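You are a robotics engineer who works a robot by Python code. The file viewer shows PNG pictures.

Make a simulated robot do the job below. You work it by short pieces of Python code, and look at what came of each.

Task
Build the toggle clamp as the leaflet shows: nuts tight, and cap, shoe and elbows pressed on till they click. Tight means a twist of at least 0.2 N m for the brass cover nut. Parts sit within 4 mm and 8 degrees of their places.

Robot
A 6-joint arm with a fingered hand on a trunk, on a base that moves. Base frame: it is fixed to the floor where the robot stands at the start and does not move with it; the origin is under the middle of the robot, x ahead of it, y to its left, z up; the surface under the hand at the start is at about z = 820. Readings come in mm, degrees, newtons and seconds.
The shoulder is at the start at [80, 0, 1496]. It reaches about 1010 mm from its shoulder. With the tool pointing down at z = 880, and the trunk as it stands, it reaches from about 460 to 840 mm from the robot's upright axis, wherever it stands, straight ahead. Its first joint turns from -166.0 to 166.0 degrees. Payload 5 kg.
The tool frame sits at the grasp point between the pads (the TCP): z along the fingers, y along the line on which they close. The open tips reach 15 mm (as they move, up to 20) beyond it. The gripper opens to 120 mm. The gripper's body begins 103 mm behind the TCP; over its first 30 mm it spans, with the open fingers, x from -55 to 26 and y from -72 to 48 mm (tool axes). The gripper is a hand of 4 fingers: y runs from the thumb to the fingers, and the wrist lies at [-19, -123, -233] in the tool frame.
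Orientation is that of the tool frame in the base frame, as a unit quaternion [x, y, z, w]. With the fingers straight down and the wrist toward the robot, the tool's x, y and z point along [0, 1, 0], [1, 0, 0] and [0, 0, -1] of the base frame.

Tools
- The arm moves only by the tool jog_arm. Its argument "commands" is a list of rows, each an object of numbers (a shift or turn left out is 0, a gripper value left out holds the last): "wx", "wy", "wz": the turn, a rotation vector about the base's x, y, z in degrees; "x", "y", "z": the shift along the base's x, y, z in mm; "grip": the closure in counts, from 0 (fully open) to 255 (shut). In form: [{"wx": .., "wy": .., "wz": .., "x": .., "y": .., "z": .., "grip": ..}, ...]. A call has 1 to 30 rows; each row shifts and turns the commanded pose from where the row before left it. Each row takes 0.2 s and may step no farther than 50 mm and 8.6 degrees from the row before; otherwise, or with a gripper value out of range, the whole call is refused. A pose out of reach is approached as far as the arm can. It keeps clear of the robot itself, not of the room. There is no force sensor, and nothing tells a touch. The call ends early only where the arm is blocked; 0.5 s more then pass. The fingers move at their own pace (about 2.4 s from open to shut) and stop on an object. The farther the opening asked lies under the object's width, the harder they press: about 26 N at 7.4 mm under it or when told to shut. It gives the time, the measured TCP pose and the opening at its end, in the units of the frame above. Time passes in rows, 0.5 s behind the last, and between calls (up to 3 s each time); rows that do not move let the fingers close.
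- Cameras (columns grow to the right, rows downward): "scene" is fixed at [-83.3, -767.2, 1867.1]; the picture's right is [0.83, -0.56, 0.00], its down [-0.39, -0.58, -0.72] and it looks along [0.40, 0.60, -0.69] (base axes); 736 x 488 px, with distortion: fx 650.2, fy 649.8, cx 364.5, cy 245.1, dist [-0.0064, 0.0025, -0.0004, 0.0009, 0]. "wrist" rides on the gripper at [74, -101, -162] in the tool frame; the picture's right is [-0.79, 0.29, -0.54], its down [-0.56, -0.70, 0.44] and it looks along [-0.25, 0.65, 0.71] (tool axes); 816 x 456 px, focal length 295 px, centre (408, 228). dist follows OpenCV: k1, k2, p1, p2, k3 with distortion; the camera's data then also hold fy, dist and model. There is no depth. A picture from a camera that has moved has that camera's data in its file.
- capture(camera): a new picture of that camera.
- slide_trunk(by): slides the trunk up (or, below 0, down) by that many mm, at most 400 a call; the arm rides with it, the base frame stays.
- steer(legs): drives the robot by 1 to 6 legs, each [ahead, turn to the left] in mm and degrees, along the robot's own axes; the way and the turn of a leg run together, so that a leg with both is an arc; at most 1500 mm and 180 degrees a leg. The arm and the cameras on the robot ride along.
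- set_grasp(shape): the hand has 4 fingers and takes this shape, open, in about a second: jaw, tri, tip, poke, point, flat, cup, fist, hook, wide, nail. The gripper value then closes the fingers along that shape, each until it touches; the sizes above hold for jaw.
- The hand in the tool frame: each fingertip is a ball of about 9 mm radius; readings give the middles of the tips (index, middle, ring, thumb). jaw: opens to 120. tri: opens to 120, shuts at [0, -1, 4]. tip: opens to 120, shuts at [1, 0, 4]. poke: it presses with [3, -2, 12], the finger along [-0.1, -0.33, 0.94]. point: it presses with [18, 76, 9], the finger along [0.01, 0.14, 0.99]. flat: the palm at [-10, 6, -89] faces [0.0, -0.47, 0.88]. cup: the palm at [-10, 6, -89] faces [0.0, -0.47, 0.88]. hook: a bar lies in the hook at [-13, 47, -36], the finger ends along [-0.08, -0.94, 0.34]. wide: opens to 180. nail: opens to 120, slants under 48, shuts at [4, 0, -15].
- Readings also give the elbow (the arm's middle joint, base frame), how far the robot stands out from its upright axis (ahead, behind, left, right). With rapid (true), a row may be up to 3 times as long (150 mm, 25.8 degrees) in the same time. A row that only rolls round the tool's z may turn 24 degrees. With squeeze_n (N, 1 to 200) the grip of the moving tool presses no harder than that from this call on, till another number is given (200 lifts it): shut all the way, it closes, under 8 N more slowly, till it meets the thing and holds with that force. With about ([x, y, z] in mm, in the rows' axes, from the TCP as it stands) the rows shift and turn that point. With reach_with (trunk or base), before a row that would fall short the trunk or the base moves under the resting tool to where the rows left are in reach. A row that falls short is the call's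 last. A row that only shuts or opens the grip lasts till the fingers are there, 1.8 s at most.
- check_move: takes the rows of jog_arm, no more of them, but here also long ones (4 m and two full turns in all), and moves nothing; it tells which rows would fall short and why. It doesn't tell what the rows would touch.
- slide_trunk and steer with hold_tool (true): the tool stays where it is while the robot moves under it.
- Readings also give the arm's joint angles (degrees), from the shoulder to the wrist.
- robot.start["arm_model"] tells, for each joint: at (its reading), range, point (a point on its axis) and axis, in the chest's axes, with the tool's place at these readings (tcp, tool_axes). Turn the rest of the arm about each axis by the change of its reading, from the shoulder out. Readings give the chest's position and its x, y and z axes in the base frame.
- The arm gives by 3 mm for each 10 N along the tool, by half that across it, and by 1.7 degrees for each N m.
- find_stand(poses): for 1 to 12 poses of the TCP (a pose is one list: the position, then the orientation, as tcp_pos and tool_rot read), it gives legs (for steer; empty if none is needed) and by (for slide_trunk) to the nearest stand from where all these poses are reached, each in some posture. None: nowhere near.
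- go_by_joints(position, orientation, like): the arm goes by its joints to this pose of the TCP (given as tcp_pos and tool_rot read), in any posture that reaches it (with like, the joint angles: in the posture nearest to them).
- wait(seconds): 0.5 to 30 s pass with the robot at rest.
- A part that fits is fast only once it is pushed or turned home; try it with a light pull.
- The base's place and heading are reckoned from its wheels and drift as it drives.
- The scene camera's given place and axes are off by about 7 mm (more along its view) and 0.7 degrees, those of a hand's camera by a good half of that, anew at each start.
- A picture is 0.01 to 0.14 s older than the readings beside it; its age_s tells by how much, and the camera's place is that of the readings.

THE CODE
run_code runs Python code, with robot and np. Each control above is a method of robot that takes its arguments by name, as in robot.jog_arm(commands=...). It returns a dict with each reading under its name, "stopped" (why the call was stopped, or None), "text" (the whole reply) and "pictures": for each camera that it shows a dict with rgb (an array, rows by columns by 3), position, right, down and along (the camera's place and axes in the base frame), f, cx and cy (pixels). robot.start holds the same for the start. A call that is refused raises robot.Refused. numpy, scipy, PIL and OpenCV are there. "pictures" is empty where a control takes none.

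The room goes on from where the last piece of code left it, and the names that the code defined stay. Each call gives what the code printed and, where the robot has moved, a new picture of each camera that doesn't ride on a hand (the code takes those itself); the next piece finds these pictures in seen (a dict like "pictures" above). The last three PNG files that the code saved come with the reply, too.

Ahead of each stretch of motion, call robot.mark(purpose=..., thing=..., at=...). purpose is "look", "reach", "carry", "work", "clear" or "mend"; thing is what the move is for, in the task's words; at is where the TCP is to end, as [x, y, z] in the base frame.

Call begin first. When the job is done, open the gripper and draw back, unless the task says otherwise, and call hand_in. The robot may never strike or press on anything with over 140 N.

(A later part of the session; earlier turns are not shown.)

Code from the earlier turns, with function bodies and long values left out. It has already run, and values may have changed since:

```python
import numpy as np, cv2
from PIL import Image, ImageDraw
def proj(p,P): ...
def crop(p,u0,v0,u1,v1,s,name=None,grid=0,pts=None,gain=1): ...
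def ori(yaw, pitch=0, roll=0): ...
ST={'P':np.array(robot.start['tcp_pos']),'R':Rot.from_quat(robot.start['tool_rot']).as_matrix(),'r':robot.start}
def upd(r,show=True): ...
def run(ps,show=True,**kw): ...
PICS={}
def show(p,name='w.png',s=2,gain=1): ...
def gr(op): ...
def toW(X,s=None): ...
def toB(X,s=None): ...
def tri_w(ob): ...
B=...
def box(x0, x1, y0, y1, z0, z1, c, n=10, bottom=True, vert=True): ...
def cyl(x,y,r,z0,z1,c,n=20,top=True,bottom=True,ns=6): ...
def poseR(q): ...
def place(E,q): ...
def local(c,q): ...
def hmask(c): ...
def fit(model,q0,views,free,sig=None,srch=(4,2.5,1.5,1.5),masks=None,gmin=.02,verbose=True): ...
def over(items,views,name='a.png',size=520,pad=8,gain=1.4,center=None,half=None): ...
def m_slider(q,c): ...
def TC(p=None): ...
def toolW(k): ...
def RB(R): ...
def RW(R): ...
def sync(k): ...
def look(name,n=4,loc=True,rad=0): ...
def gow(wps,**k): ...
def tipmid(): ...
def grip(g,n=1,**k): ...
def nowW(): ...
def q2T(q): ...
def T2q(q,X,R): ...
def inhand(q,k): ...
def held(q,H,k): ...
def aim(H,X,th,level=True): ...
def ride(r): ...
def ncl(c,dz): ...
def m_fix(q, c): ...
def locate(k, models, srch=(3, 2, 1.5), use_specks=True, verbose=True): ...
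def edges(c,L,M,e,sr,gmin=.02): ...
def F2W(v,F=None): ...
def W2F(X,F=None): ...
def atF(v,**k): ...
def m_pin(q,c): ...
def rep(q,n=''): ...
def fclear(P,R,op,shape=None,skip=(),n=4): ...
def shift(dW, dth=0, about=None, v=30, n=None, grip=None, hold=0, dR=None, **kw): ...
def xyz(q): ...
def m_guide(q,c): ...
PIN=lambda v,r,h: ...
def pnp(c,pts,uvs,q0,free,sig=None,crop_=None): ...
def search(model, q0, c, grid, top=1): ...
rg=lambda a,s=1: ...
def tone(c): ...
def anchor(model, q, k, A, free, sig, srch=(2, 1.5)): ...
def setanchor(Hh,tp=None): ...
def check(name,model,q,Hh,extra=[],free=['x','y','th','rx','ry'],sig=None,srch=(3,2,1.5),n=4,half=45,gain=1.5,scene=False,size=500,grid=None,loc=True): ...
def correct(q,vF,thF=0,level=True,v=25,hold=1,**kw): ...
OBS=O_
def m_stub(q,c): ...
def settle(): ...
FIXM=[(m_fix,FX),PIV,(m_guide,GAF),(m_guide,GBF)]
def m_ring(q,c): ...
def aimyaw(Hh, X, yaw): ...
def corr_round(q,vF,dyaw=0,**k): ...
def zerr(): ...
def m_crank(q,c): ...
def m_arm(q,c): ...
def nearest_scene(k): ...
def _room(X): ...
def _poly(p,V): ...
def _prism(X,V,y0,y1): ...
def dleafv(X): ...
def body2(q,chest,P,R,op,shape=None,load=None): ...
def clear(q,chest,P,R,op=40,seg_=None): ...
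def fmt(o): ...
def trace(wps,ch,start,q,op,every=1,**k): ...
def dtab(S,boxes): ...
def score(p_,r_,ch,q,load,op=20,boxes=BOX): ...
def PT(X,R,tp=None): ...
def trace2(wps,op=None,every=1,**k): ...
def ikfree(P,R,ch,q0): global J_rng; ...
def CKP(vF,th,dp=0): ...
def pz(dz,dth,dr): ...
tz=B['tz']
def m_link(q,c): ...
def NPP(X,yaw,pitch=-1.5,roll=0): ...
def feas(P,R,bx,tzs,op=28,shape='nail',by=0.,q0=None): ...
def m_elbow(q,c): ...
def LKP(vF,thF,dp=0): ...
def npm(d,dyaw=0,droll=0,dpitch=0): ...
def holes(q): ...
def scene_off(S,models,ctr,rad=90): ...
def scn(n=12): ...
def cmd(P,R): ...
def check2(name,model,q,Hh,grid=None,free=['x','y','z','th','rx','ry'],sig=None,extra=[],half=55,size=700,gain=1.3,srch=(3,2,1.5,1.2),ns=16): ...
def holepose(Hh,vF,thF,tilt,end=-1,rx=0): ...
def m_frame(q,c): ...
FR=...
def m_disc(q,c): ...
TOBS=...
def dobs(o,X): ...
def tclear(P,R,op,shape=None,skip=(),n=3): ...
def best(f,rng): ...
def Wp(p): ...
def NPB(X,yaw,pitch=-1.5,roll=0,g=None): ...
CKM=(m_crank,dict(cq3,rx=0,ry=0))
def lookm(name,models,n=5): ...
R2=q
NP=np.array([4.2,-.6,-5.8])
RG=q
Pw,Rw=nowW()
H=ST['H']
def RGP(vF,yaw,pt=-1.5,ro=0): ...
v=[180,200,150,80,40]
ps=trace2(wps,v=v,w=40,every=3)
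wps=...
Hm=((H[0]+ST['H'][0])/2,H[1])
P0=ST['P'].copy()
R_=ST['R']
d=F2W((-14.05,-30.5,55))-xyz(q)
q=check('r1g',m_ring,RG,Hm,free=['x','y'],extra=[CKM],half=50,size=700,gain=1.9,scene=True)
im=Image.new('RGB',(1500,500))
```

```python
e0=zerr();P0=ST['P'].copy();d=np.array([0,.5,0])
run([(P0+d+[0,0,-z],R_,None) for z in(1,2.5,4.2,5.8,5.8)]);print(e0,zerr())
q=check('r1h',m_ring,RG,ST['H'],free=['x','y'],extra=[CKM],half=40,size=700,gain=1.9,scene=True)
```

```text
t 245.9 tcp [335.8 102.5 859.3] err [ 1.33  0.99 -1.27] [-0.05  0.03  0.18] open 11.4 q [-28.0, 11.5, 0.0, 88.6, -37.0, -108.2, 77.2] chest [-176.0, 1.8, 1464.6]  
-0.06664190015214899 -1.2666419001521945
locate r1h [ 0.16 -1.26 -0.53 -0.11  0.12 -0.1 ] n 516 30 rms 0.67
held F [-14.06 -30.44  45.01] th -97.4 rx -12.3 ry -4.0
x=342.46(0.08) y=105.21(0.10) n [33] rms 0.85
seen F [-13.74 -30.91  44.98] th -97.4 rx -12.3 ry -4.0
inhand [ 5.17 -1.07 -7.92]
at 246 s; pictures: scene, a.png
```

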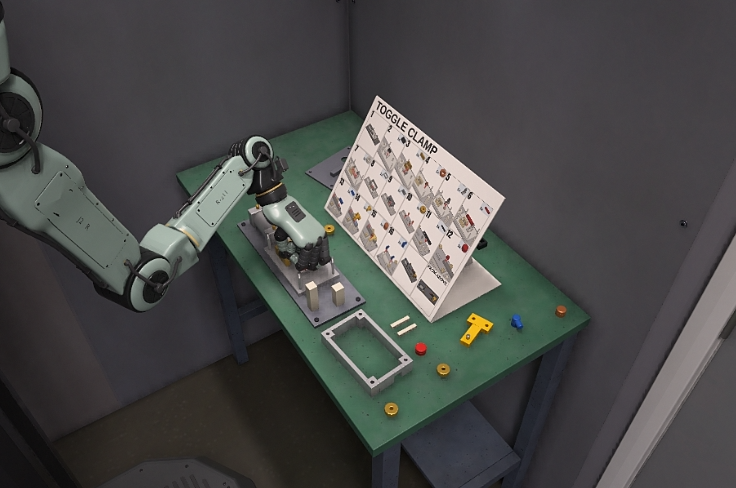

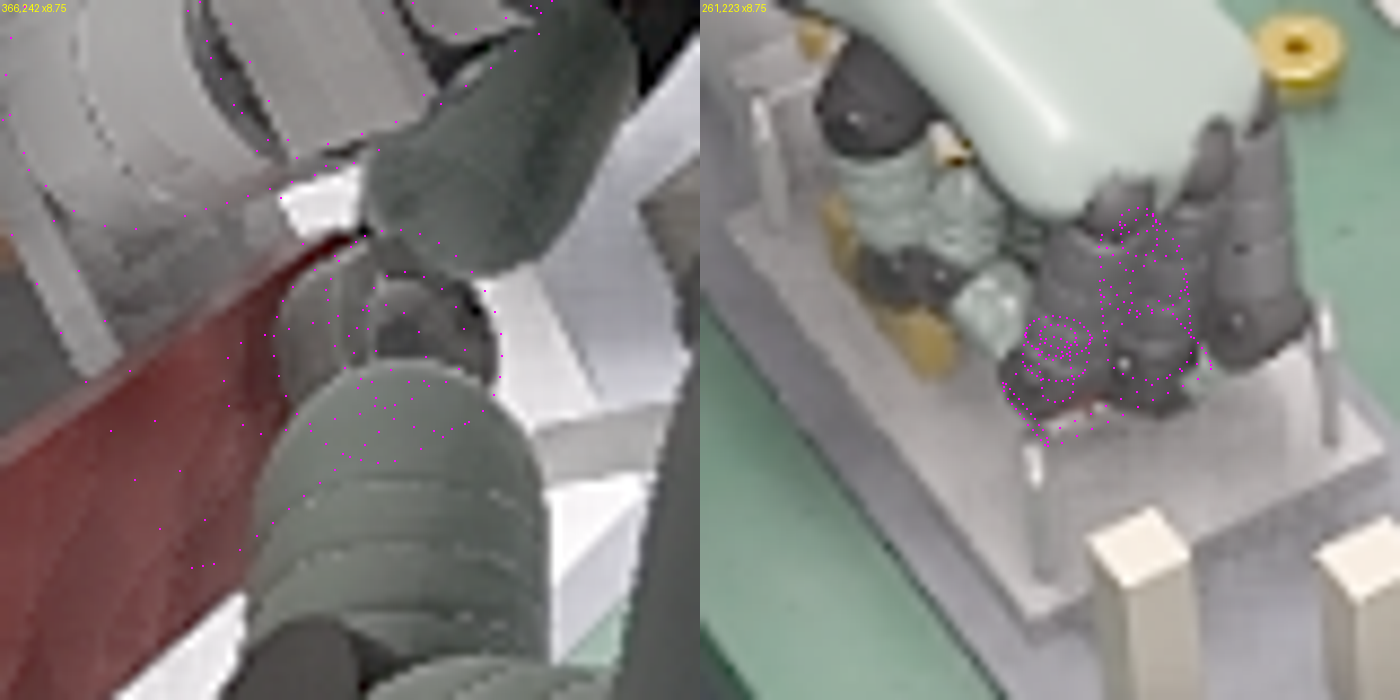

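```python
robot.mark(purpose='clear',thing='white ring',at=[float(v) for v in ST['P']+[0,0,40]])
grip(gr(23))
c=lookm('r1i',FIXM+[CKM]);q=fit(m_ring,dict(R2,**atF((-14,-30.3,41))),[c],['x','y','z'],sig=dict(x=.4,y=.4,z=3),srch=(3,2,1.5));rep(q);over([(m_ring,q)],[c],size=700,half=45,gain=1.8)
# frame: reach for the placing with the hand turned half round
def JP(X,yaw,pitch=0,roll=0,tp=(0,0,4)):
    R=ori(yaw,pitch,roll);return (np.array(X,float)-R@np.array(tp,float),R)
for z in(105,92,70,40):
  print('z',z)
  for bx in(-179,-200,-220):feas(*JP(F2W((0,0,z)),179.3,0,tp=(-5,0,4)),bx,(1560,),op=100,shape='tip')
```

```text
t 247.4 tcp [335.8 102.5 859.5] err [ 1.33  0.99 -1.07] [ 0.09 -0.05  0.17] open 23.7 q [-28.0, 11.5, 0.0, 88.6, -37.0, -108.2, 77.2] chest [-176.1, 1.8, 1464.6]  
tips [3.7, 20.1, -15.2] [2.9, -22.1, -16.8]
locate r1i [ 0.24 -1.33 -0.47 -0.13  0.07 -0.11] n 538 30 rms 0.67
x=342.58(0.12) y=105.37(0.35) z=864.68(0.38) n [51] rms 0.92
 F [-13.63 -30.66  42.58] th 0.0 rx 0.0 ry 0.0
z 105
 base -179 trunk 1560 [ -15.   35.    0.   47.   10. -115. -163.] e17 leaf 109(fing) wall 263(wrist) table 182(hand)
 base -200 trunk 1560 [ -14.   40.    0.   37.   10. -113. -164.] e0 leaf 109(fing) wall 264(wrist) table 182(hand)
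 base -220 trunk 1560 [ -14.   49.    0.   20.    9. -105. -166.] e0 leaf 109(fing) wall 264(wrist) table 182(hand)
z 92
 base -179 trunk 1560 [ -15.   36.    0.   44.   10. -115. -163.] e0 leaf 103(fing) wall 264(wrist) table 169(hand)
 base -200 trunk 1560 [ -14.   42.    0.   32.    9. -110. -165.] e0 leaf 103(fing) wall 264(wrist) table 169(hand)
 base -220 trunk 1560 [ -14.   51.    0.   14.    9. -101. -167.] e13 leaf 103(fing) wall 268(wrist) table 169(hand)
z 70
 base -179 trunk 1560 [ -15.   38.    0.   35.   10. -109. -165.] e0 leaf 92(fing) wall 264(wrist) table 147(hand)
 base -200 trunk 1560 [ -14.   50.    0.   12.    9.  -97. -167.] e1 leaf 92(fing) wall 265(wrist) table 147(hand)
 base -220 trunk 1560 [ -14.   52.    0.    9.    8.  -97. -167.] e23 leaf 92(fing) wall 278(wrist) table 147(hand)
z 40
 base -179 trunk 1560 [ -15.   49.    0.    8.    9.  -92. -167.] e2 leaf 76(fing) wall 267(wrist) table 117(hand)
 base -200 trunk 1560 [ -14.   50.    0.    6.    9.  -92. -168.] e23 leaf 76(fing) wall 280(wrist) table 117(hand)
 base -220 trunk 1560 [ -14.   52.    0.    4.    8.  -92. -168.] e36 leaf 76(fing) wall 293(wrist) table 117(hand)
at 247 s; pictures: scene, a.png
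```

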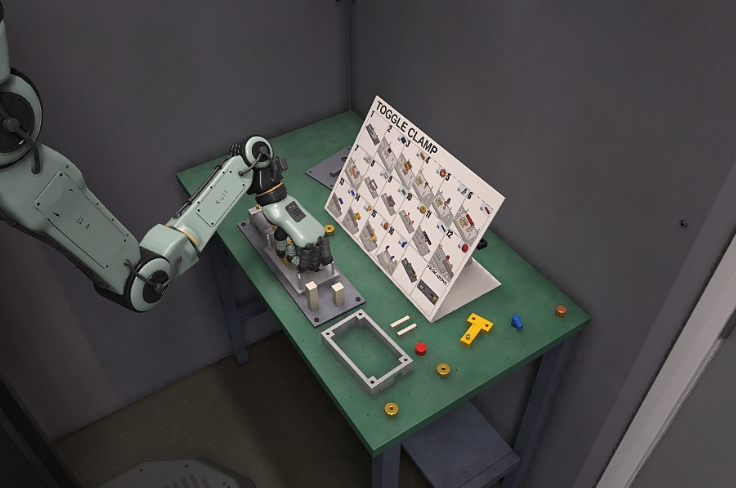

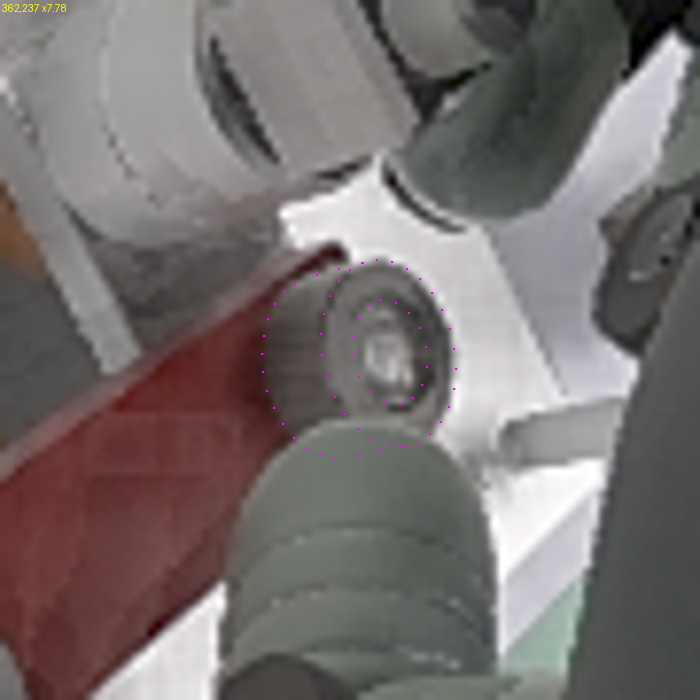

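```python
OBS['ringC']=('c',-14,-30.3,8,50);TOBS.pop('r1');RGM=[(m_ring,dict(R2,H=8,**atF((-14,23,41.5)))),(m_ring,dict(R2,H=8,**atF((-13.8,-30.4,41.5))))]
Pw,Rw=nowW();Np=Pw+Rw@NP;XF=xyz(FR);yw=FR['th']
wps=[Wp(npm((-.7,-.4,12))),Wp(npm((-2,-2,42))),NPP(F2W((-10,-80,108)),-45,0,-6),JP((XF[0]+18,XF[1]+30,tz+95),-2,0,0,tp=(-2,0,4)),JP((XF[0]+18,XF[1],tz+75),yw,0,0,tp=(-2,0,4))]
v=[45,100,180,220,120]
ps=trace2(wps,v=v,w=42,every=3)
print([fclear(toW(p_),RW(r_),24,n=1,skip=('ringC','cpin','link'))[0] for p_,r_,g in ps])
robot.mark(purpose='reach',thing='frame',at=[float(v_) for v_ in toB(JP((XF[0],XF[1],tz+17),yw,tp=(-2,0,4))[0])])
gow(wps,v=v,w=42)
ride(robot.steer(legs=[[-18,0]]));ST['seg']=7;B['seg'][7]=np.array(B['seg'][6]).copy()
upd(robot.set_grasp(shape='tri'));ST['shape']='tip';print(ST['r']['fingertips'])
c=look('fr1',5,rad=8);c=look('fr1',5,rad=3);sync('fr1')
q=fit(m_frame,FR,[c],['x','y','th'],srch=(3,2,1.5,1.2));show(PICS['fr1'],'w.png',s=1.8,gain=1.2)
```

```text
0 [336. 101. 863.] [ -28.   11.    0.   90.  -37. -109.   77.] e0 leaf 125(fing) wall 345(wrist) 
3 [336.  93. 903.] [ -27.   10.    0.   98.  -39. -112.   70.] e0 leaf 144(fing) wall 352(cam) 
6 [345.  27. 924.] [-17.  -1.   0. 114. -32. -93.  45.] e0 leaf 139(fing) wall 373(fing) 
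9 [355. -61. 922.] [  8.  -5.   0. 118.  -6. -78.   6.] e0 leaf 124(fing) wall 357(fing) 
12 [ 360. -132.  905.] [ 25.  -0.   0. 111.  17. -77. -27.] e0 leaf 112(fing) wall 353(fing) 
13 [ 360. -138.  901.] [ 27.   0.   0. 109.  18. -77. -29.] e0 leaf 110(fing) wall 353(fing) 
[(3.6, 'ring', 'stud-1-1'), (7.9, 'idx2', 'crsq'), (10.4, 'idx2', 'crsq'), (23.4, 'idx2', 'crsq'), (35.2, 'thb2', 'cranktop'), (38.1, 'thb2', 'stud-1-1'), (36.1, 'thb2', 'postT'), (32.0, 'thb2', 'postT'), (36.9, 'thb1', 'postT'), (57.2, 'thb1', 'postT'), (84.5, 'thb2', 'postS'), (102.5, 'idx2', 'postS'), (112.9, 'idx2', 'postS'), (116.7, 'idx1', 'postS')]
sim rows 14 ikerr 0.0 {'leaf': (110, 'fing', 13), 'wall': (345, 'wrist', 0), 'table': (110, 'hand', 0), 'q2': (20, 'col', 8)} q [ 26.64   0.03   0.   109.38  18.27 -77.09 -29.45]
t 250.7 tcp [ 358.9 -138.   901.8] err [ 1.   -0.21  0.73] [0.32 0.01 0.11] open 24.0 q [26.5, 0.3, 0.0, 108.9, 18.4, -77.0, -29.4] chest [-176.2, 1.7, 1464.6]  
t 251.9 tcp [ 340.9 -138.2  901.2] err [0. 0. 0.] [0. 0. 0.] open 24.0 q [26.4, 0.3, 0.0, 108.9, 18.3, -76.9, -29.3] chest [-196.1, -0.3, 1464.9]  
[-193.0, 2.3, 0.1]
t 252.8 tcp [ 341.8 -138.4  900.3] err [ 0.9 -0.2 -0.9] [0. 0. 0.] open 112.8 q [26.4, 0.3, 0.0, 108.9, 18.3, -76.9, -29.3] chest [-194.5, 0.8, 1466.1]  
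[[10.5, 68.2, 4.2], [-12.2, 64.8, 4.9], [-33.0, -8.0, -65.6], [1.1, -68.1, 3.3]]
obs {'fr1': 42} rms 0.64
  fr1 [-0.17  0.14  0.23 -0.11 -0.07 -0.04]
 seg 7 [ 2.26 -0.25 -0.25 -0.05]
obs {'fr1': 40} rms 0.63
  fr1 [-0.18  0.15  0.24 -0.1  -0.06 -0.04]
 seg 7 [ 2.21 -0.25 -0.27 -0.06]
sync [ 0.84 -0.01  0.13] [-0.05  0.    0.1 ]
x=341.78(0.04) y=-140.41(0.04) th=3.87(0.05) n [134] rms 0.50
at 253 s; pictures: scene, w.png
```

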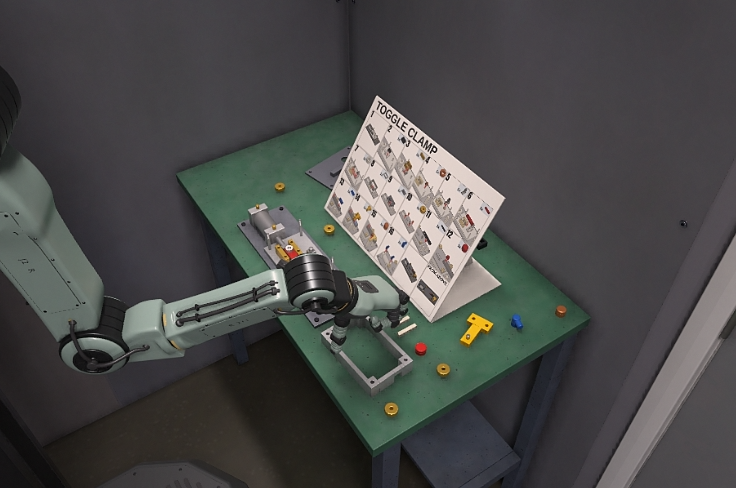

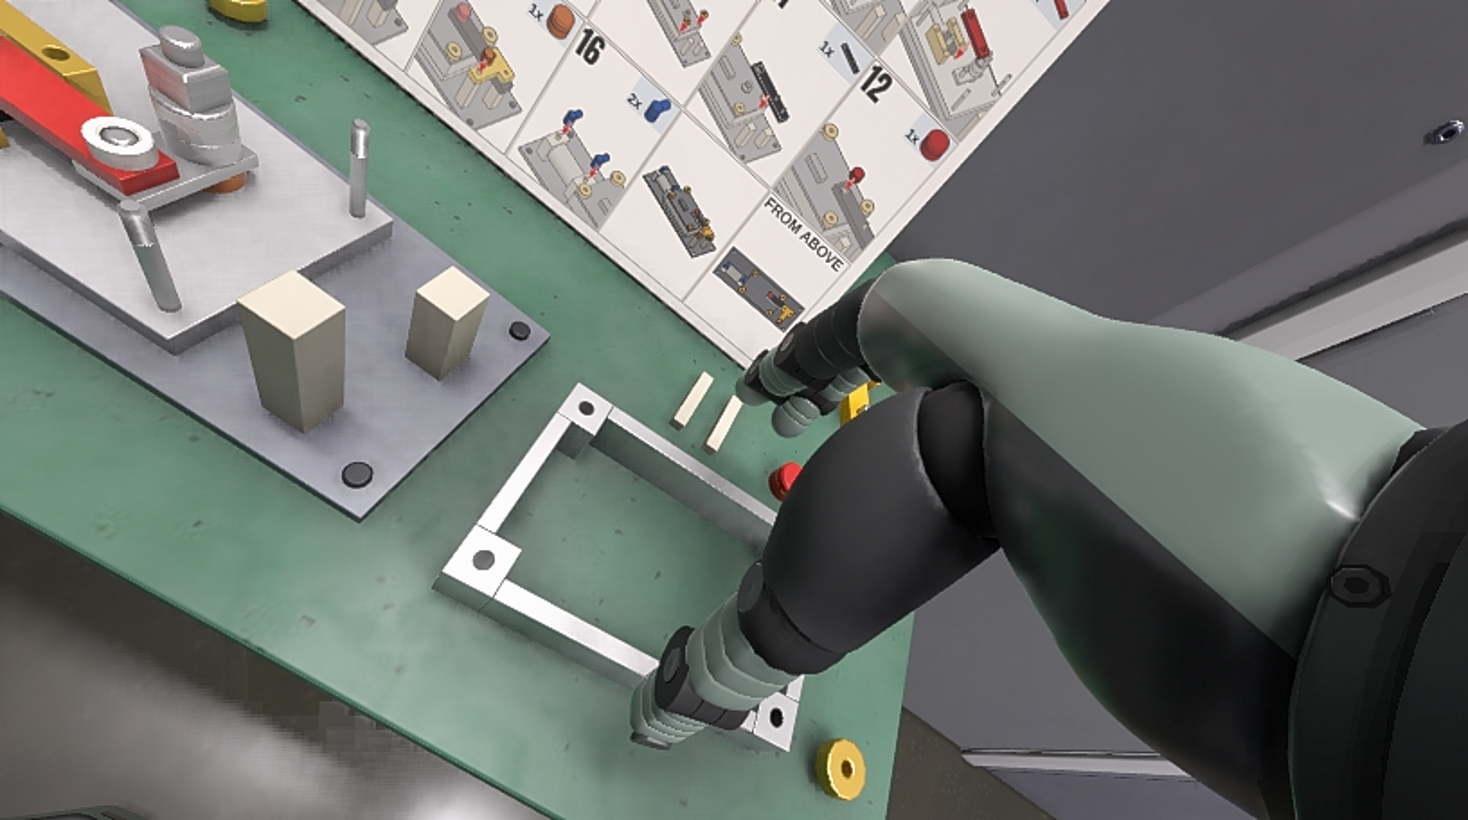

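```python
FR=q;XF=xyz(FR);yw=FR['th'];TP=(-1,-1,4)
gow([JP((XF[0],XF[1],tz+42),yw,0,0,tp=TP),JP((XF[0],XF[1],tz+18),yw,0,0,tp=TP)],v=[90,50],op=118)
grip(gr(92.5),n=2,squeeze_n=35)
c=lookm('fr2',FIXM[:1])
q=fit(m_frame,FR,[c,scn(8)],['x','y','th'],srch=(4,3,2,1.5,1.2));H=inhand(q,'fr2');print(H[0],ST['r']['fingertips']);setanchor(H)
over([(m_frame,q)],[c,scn(8)],size=750,gain=1.1)
```

```text
sim rows 6 ikerr 0.0 {'leaf': (70, 'fing', 5), 'wall': (352, 'fing', 0), 'table': (95, 'hand', 5), 'q2': (24, 'col', 2)} q [ 26.64  -0.92   0.   100.56  19.29 -67.86 -32.79]
t 254.5 tcp [ 342.1 -138.5  843.3] err [ 1.35  0.66 -1.  ] [ 0.16  0.17 -0.04] open 114.2 q [26.6, -0.8, 0.0, 100.5, 19.3, -67.9, -32.7] chest [-194.5, 0.8, 1466.1]  
t 255.6 tcp [ 341.6 -140.2  845.3] err [ 0.85 -1.04  1.  ] [ 0.17 -0.16 -0.12] open 110.8 q [26.7, -0.9, 0.0, 100.6, 19.4, -67.9, -32.7] chest [-194.7, 0.9, 1466.2]  
tips [11.2, 60.8, 5.8] [-0.3, -62.8, 5.1]
locate fr2 [ 0.91 -0.02 -0.31  0.03 -0.05 -0.18] n 308 34 rms 0.51
x=342.21(0.03) y=-140.57(0.03) th=4.03(0.03) n [150, 210] rms 0.71
[-1.06 -1.38 22.68] [[11.2, 60.8, 5.8], [-11.0, 60.1, 5.4], [-32.2, -7.9, -68.7], [-0.3, -62.8, 5.1]]
anchor (array([ 0.38,  6.49, 17.24]), np.float64(5.449999999999999))
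at 256 s; pictures: scene, a.png
```

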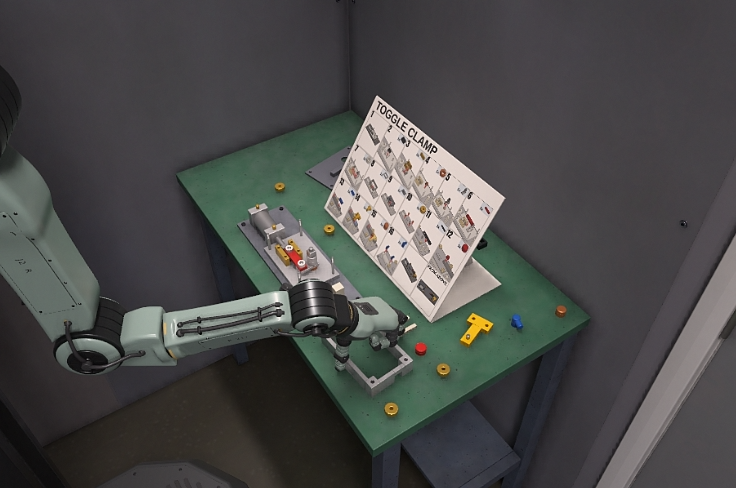

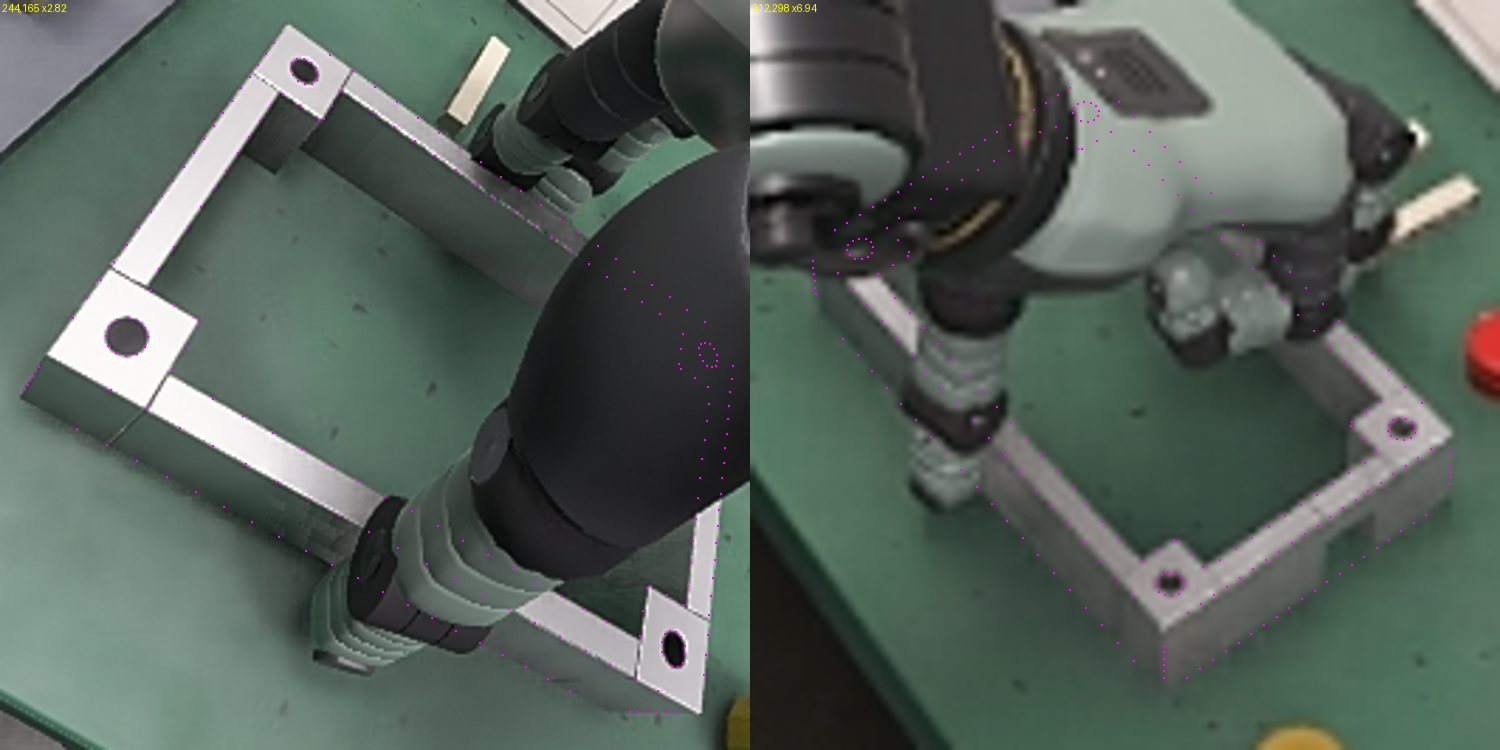

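```python
upd(robot.wait(seconds=0.5));print(ST['r']['fingertips'])
c=lookm('fr3',FIXM[:1]);S=scn(12)
q=fit(m_frame,q,[c,S],['x','y','th','rx','ry'],srch=(2,1.5,1.2))
P,R=toolW('fr3');tips=[P+R@np.array(t) for t in ST['r']['fingertips']];print([poseR(q).T@(t-xyz(q)) for t in tips])
crop(c,335,335,445,425,8,'w.png',gain=1.6,grid=10,pts=proj(c,np.array(tips)));crop(S,325,335,405,385,14,'s.png',gain=1.5,grid=10,pts=proj(S,np.array(tips)))
crop(c,400,180,500,260,8,'b.png',gain=1.8,grid=10,pts=proj(c,np.array(tips)))
```

```text
t 256.1 tcp [ 341.4 -140.2  845. ] err [ 0.65 -1.04  0.7 ] [ 0.25 -0.23 -0.12] open 109.3 q [26.7, -0.9, 0.0, 100.6, 19.5, -67.8, -32.7] chest [-194.6, 0.9, 1466.1]  
[[11.2, 60.8, 5.8], [-11.0, 60.1, 5.4], [-32.2, -7.9, -68.7], [-0.8, -60.7, 3.3]]
locate fr3 [ 1.2  -0.19 -0.67 -0.   -0.07 -0.19] n 304 34 rms 0.52
x=342.12(0.06) y=-140.72(0.04) th=4.02(0.03) rx=-0.23(0.07) ry=-0.15(0.08) n [154, 209] rms 0.66
[array([61.94, 12.23, 17.05]), array([61.2 , -9.97, 17.32]), array([ -6.76, -31.49,  91.36]), array([-59.58,   0.41,  19.59])]
at 256 s; pictures: scene, w.png, s.png, b.png
```

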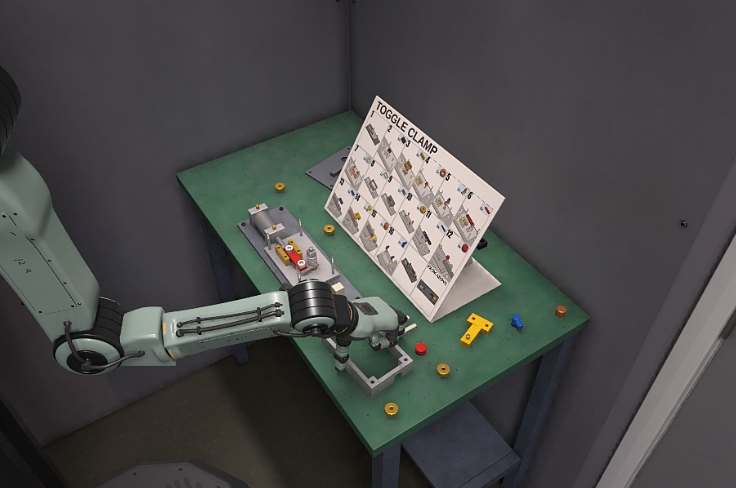

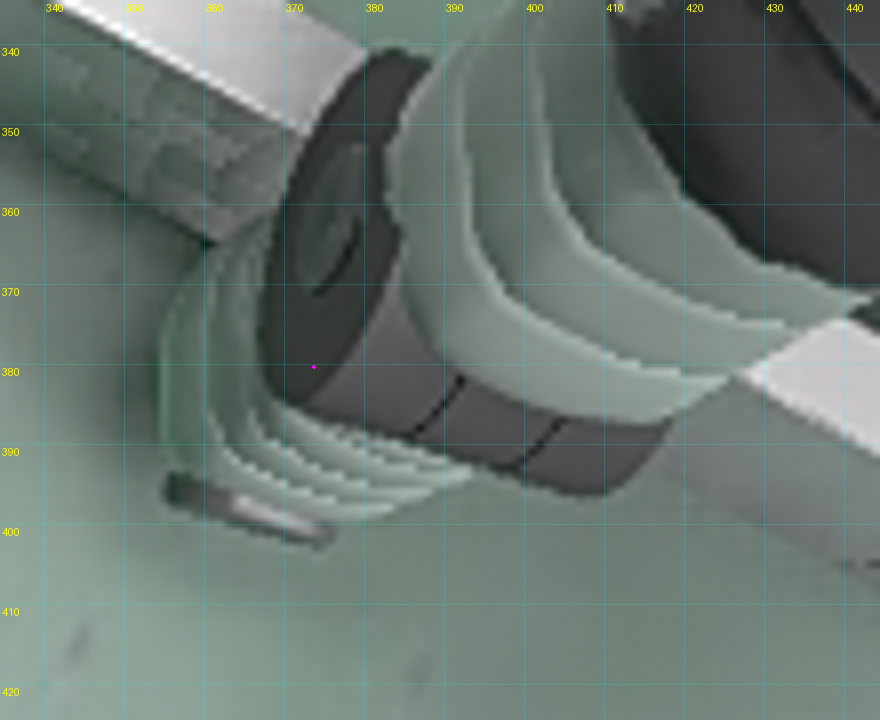

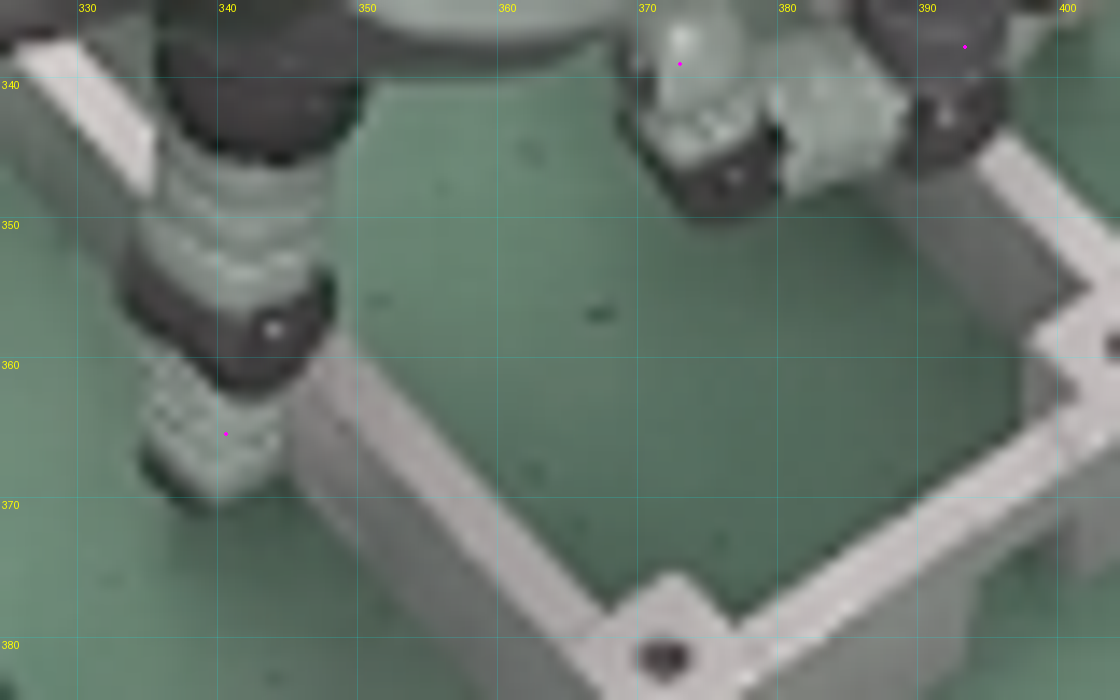

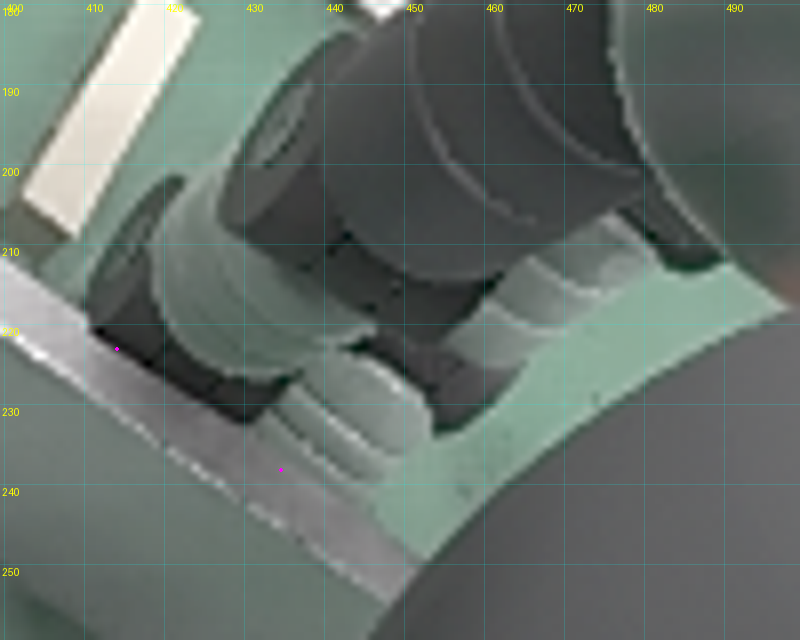

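```python
H=inhand(q,'fr3');setanchor(H);FRq=q
robot.mark(purpose='carry',thing='frame',at=[float(v_) for v_ in toB(F2W((0,0,42)))])
P0=ST['P'].copy();R_=ST['R']
run([(P0+[0,0,z],R_,gr(92.5)) for z in (0,0,0,2,5,9)]);print(ST['r']['fingertips'])
q=check2('fr4',m_frame,FRq,H,free=['x','y','z','th','rx','ry'],sig=dict(x=3,y=3,z=4,th=3,rx=4,ry=4),half=130,srch=(5,3,2,1.5));print(inhand(q,'fr4')[0],H[0])
```

```text
anchor (array([ 1.18,  6.32, 18.32]), np.float64(4.55))
t 257.8 tcp [ 340.6 -139.   852.3] err [-0.15  0.16 -1.  ] [ 0.16  0.01 -0.04] open 107.6 q [26.7, -0.9, 0.0, 102.1, 19.2, -69.3, -32.2] chest [-194.6, 0.8, 1466.1]  
[[11.4, 59.0, 6.4], [-11.1, 57.6, 5.0], [-33.0, -8.7, -70.4], [-0.2, -59.1, 4.8]]
locate fr4 [ 0.84  0.92 -1.38 -0.05  0.07 -0.06] n 305 34 rms 0.52
held F [ -12.31 -276.61    8.24] th 4.7 rx -0.3 ry -0.0
x=342.41(0.11) y=-141.35(0.06) z=830.22(0.11) th=3.90(0.05) rx=-1.37(0.11) ry=-3.94(0.12) n [124, 209] rms 1.04
seen F [ -10.88 -277.36    8.12] th 4.6 rx -1.4 ry -3.9
[-2.1   0.27 22.96] [-1.23 -1.1  22.83]
at 258 s; pictures: scene, a.png
```

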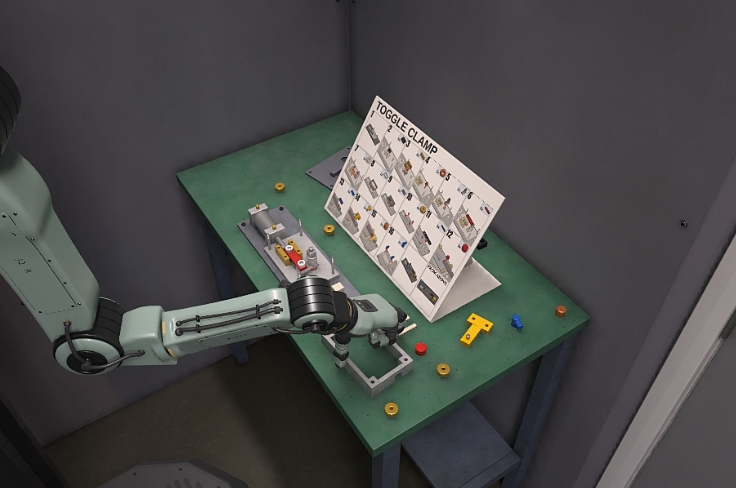

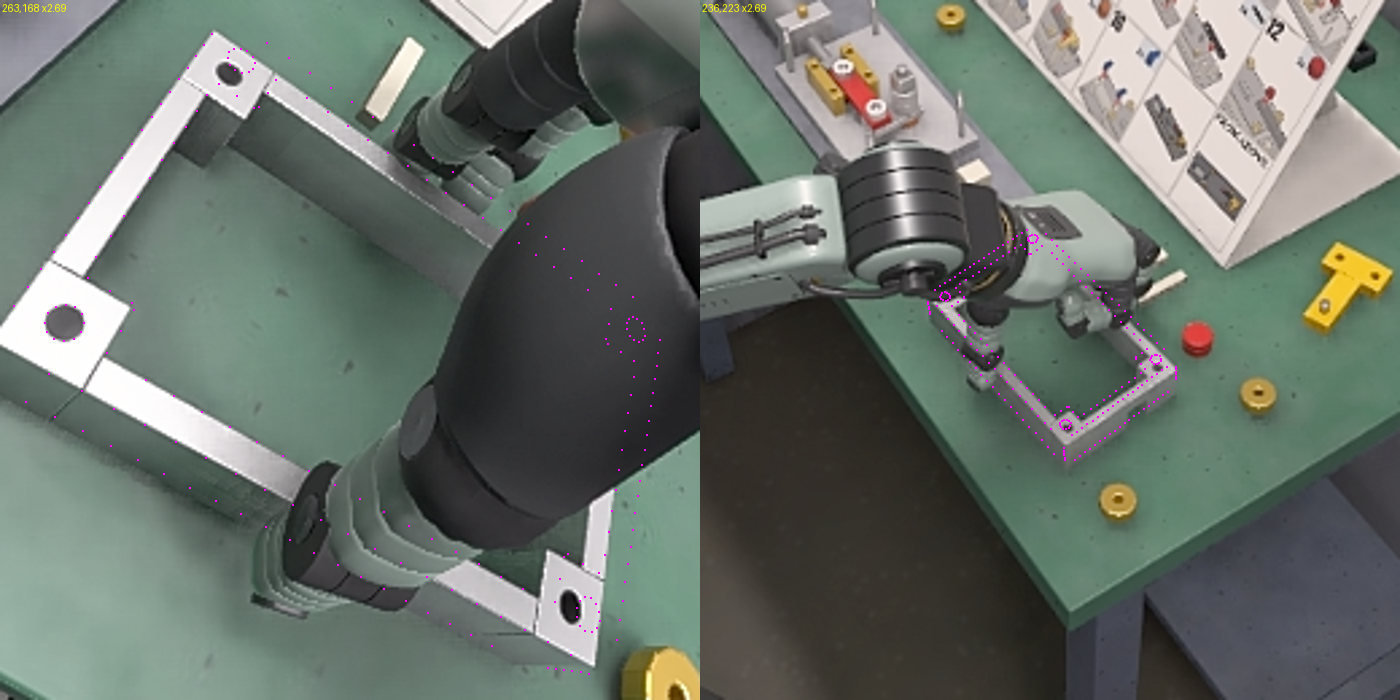

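```python
c=lookm('fr5',FIXM[:1]);S=scn(12)
q=fit(m_frame,FRq,[c,S],['x','y','z','th','rx','ry'],srch=(4,3,2,1.5,1.2))
P,R=toolW('fr5');tips=[P+R@np.array(t) for t in ST['r']['fingertips']];print([poseR(q).T@(t-xyz(q)) for t in tips])
over([(m_frame,q)],[c,S],size=750,gain=1.1);print(ST['r']['text'])
```

```text
locate fr5 [ 0.85  0.93 -1.38 -0.05  0.07 -0.06] n 304 34 rms 0.52
x=341.99(0.07) y=-140.61(0.05) z=822.40(0.08) th=4.27(0.04) rx=0.01(0.08) ry=-0.02(0.08) n [151, 220] rms 0.66
[array([59.19, 12.35, 24.37]), array([ 57.65, -10.14,  25.75]), array([ -8.75, -31.69, 101.16]), array([-58.98,   1.48,  26.  ])]
t: 257.8
tcp_pos: [340.6, -139.0, 852.3]
tool_rot: [0.683, 0.731, 0.001, -0.001]
opening: 107.6
shape: tri
fingertips: [[11.4, 59.0, 6.4], [-11.1, 57.6, 5.0], [-33.0, -8.7, -70.4], [-0.2, -59.1, 4.8]]
joint angles: [26.7, -0.9, 0.0, 102.1, 19.2, -69.3, -32.2]
elbow: [-89.0, -14.0, 1058.2]
joints allow a turn about the tool's z of: [130.0, -100.0]
trunk travel left (down, up): [-745.0, 95.0]
robot x, y, heading: [-193.0, 2.3, 0.1]
stands out: [625.0, 296.0, 338.0, 338.0]
chest position: [-194.6, 0.8, 1466.1]
chest axes: [[1.0, -0.0005, 0.0], [0.0005, 1.0, 0.0001], [0.0, -0.0001, 1.0]]
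at 258 s; pictures: a.png
```

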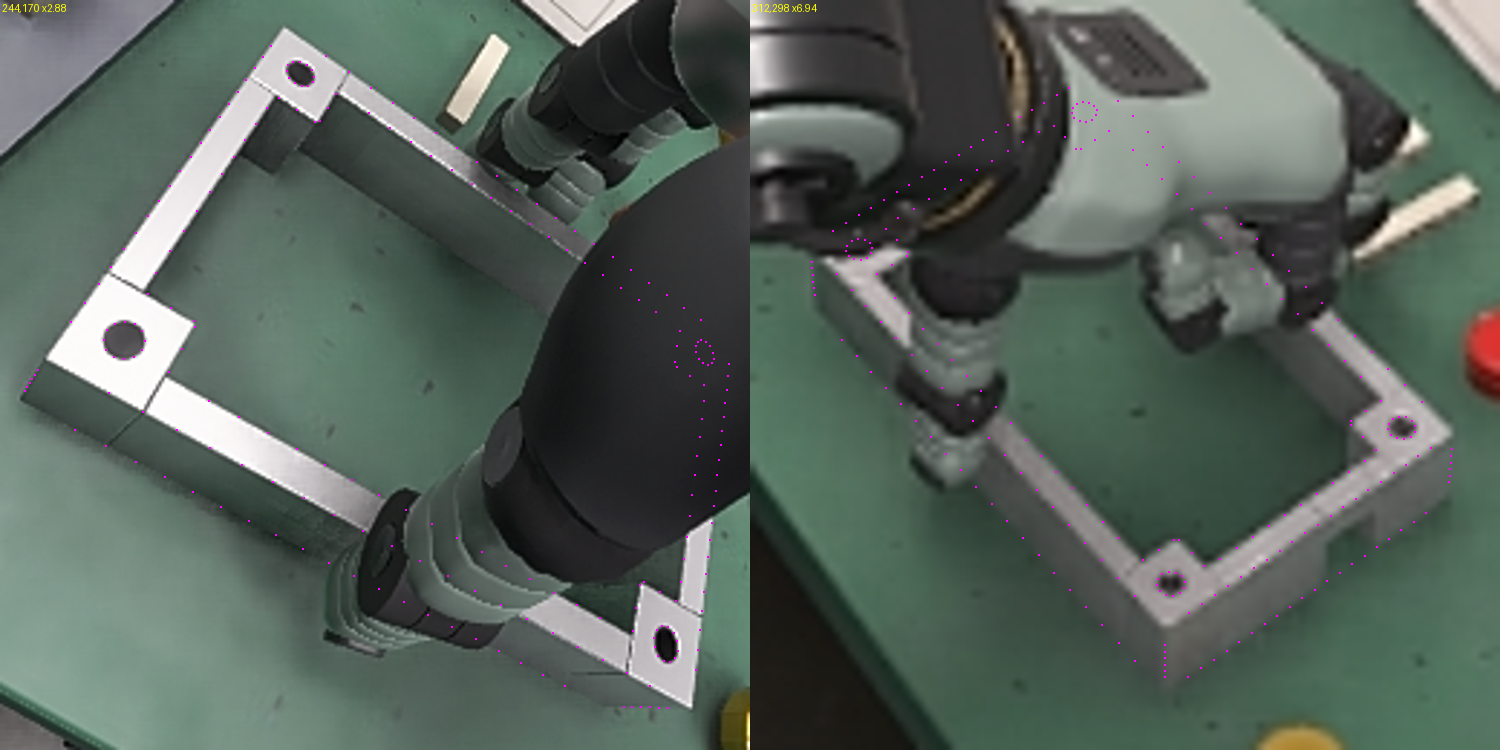

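```python
robot.mark(purpose='mend',thing='frame',at=[float(v_) for v_ in ST['P']+[0,0,-2]])
P0=ST['P'].copy()
run([(P0+[0,0,-2.5],R_,255.)],squeeze_n=35);print(ST['r']['fingertips'])
grip(255,n=3);print(ST['r']['fingertips'])
c=lookm('fr6',FIXM[:1]);S=scn(12)
q=fit(m_frame,q,[c,S],['x','y','z','th','rx','ry'],srch=(3,2,1.5,1.2))
P,R=toolW('fr6');tips=[P+R@np.array(t) for t in ST['r']['fingertips']];print([poseR(q).T@(t-xyz(q)) for t in tips])
over([(m_frame,q)],[c,S],size=750,gain=1.1)
```

```text
t 258.5 tcp [ 340.5 -137.5  851.6] err [-0.25  1.66  0.8 ] [ 0.16  0.01 -0.04] open 101.5 q [26.7, -0.9, 0.0, 101.8, 19.2, -69.1, -32.3] chest [-194.9, 0.9, 1466.2]  
[[11.2, 58.1, 5.0], [-11.1, 57.6, 5.0], [-32.6, -7.3, -72.7], [-0.7, -56.1, 5.1]]
t 259.6 tcp [ 340.9 -137.4  851.3] err [0.15 1.76 0.5 ] [ 0.08 -0.08 -0.04] open 99.5 q [26.6, -0.9, 0.0, 101.8, 19.2, -69.0, -32.3] chest [-194.7, 0.9, 1466.1]  
tips [10.6, 56.1, 4.7] [0.2, -56.6, 3.8]
[[10.6, 56.1, 4.7], [-10.4, 57.3, 5.2], [-32.9, -6.2, -74.5], [0.2, -56.6, 3.8]]
locate fr6 [-0.08 -0.05 -0.68  0.04 -0.02 -0.2 ] n 304 33 rms 0.50
x=343.44(0.08) y=-140.57(0.05) z=822.31(0.08) th=4.16(0.04) rx=-0.08(0.09) ry=-0.01(0.09) n [150, 220] rms 0.68
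[array([54.91, 11.56, 24.46]), array([56.02, -9.44, 23.93]), array([ -7.54, -31.81, 103.61]), array([-57.83,   1.63,  25.38])]
at 260 s; pictures: scene, a.png
```

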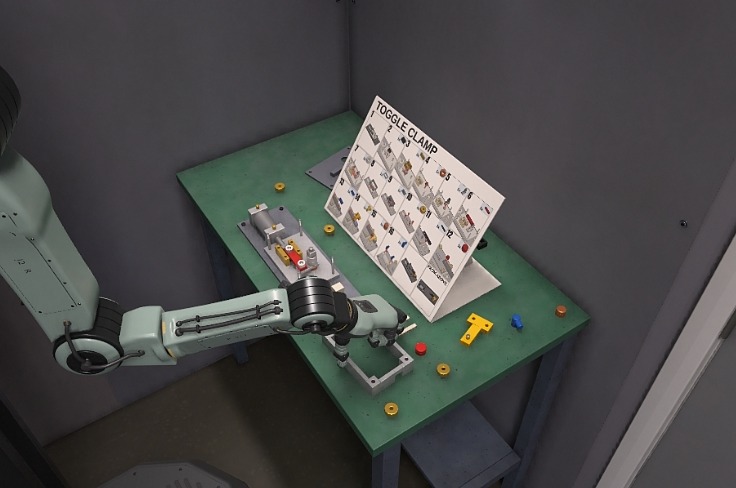

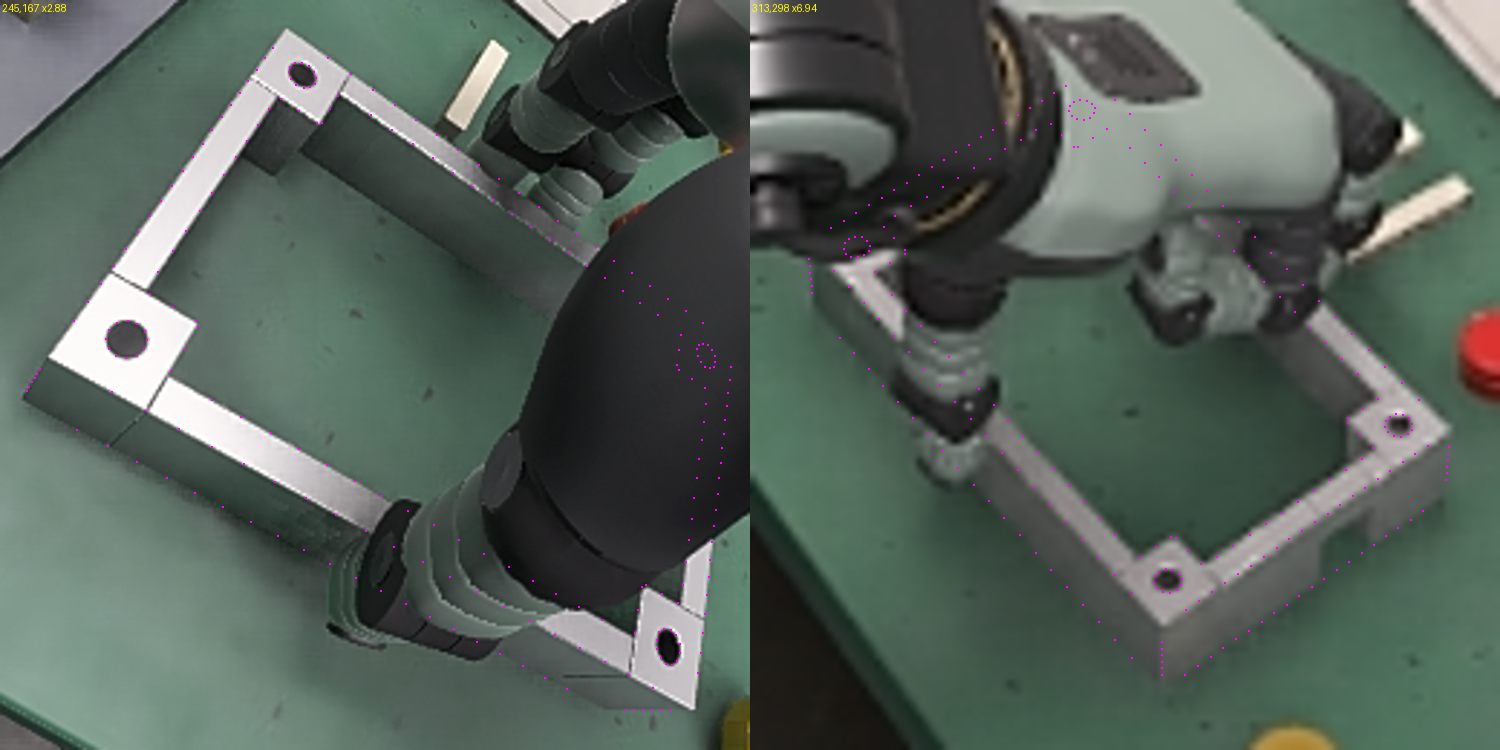

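```python
H=inhand(q,'fr6');setanchor(H);FRq=q
robot.mark(purpose='carry',thing='frame',at=[float(v_) for v_ in toB(F2W((0,0,48)))])
P0=ST['P'].copy()
run([(P0+[0,0,z],R_,None) for z in (2,6,11)]);print(ST['r']['fingertips'])
q=check2('fr7',m_frame,FRq,H,grid=dict(z=rg(9,1)),free=['x','y','z','th','rx','ry'],sig=dict(x=3,y=3,z=4,th=3,rx=4,ry=4),half=130,srch=(4,3,2,1.5),gain=1.1);print(inhand(q,'fr7')[0],H[0])
```

```text
anchor (array([-1.46,  6.6 , 24.92]), np.float64(4.25))
t 260.7 tcp [ 340.5 -138.3  861.4] err [-0.25  0.86 -0.4 ] [ 0.08 -0.08 -0.04] open 98.1 q [26.7, -0.8, 0.0, 103.5, 18.9, -70.7, -31.7] chest [-194.2, 0.8, 1466.1]  
[[10.6, 56.1, 4.7], [-10.4, 57.3, 5.2], [-34.5, -4.3, -77.5], [1.0, -56.4, 4.1]]
locate fr7 [-0.01 -0.38 -0.42  0.08 -0.04 -0.11] n 323 32 rms 0.52
held F [  -9.87 -276.61   10.01] th 4.9 rx -0.1 ry 0.0
x=343.46(0.07) y=-140.04(0.05) z=831.96(0.08) th=4.06(0.04) rx=1.02(0.08) ry=0.03(0.08) n [149, 237] rms 0.72
seen F [  -9.84 -276.04    9.86] th 4.7 rx 1.0 ry 0.0
[-0.66  1.33 29.31] [-1.23  1.25 29.16]
at 261 s; pictures: scene, a.png
```

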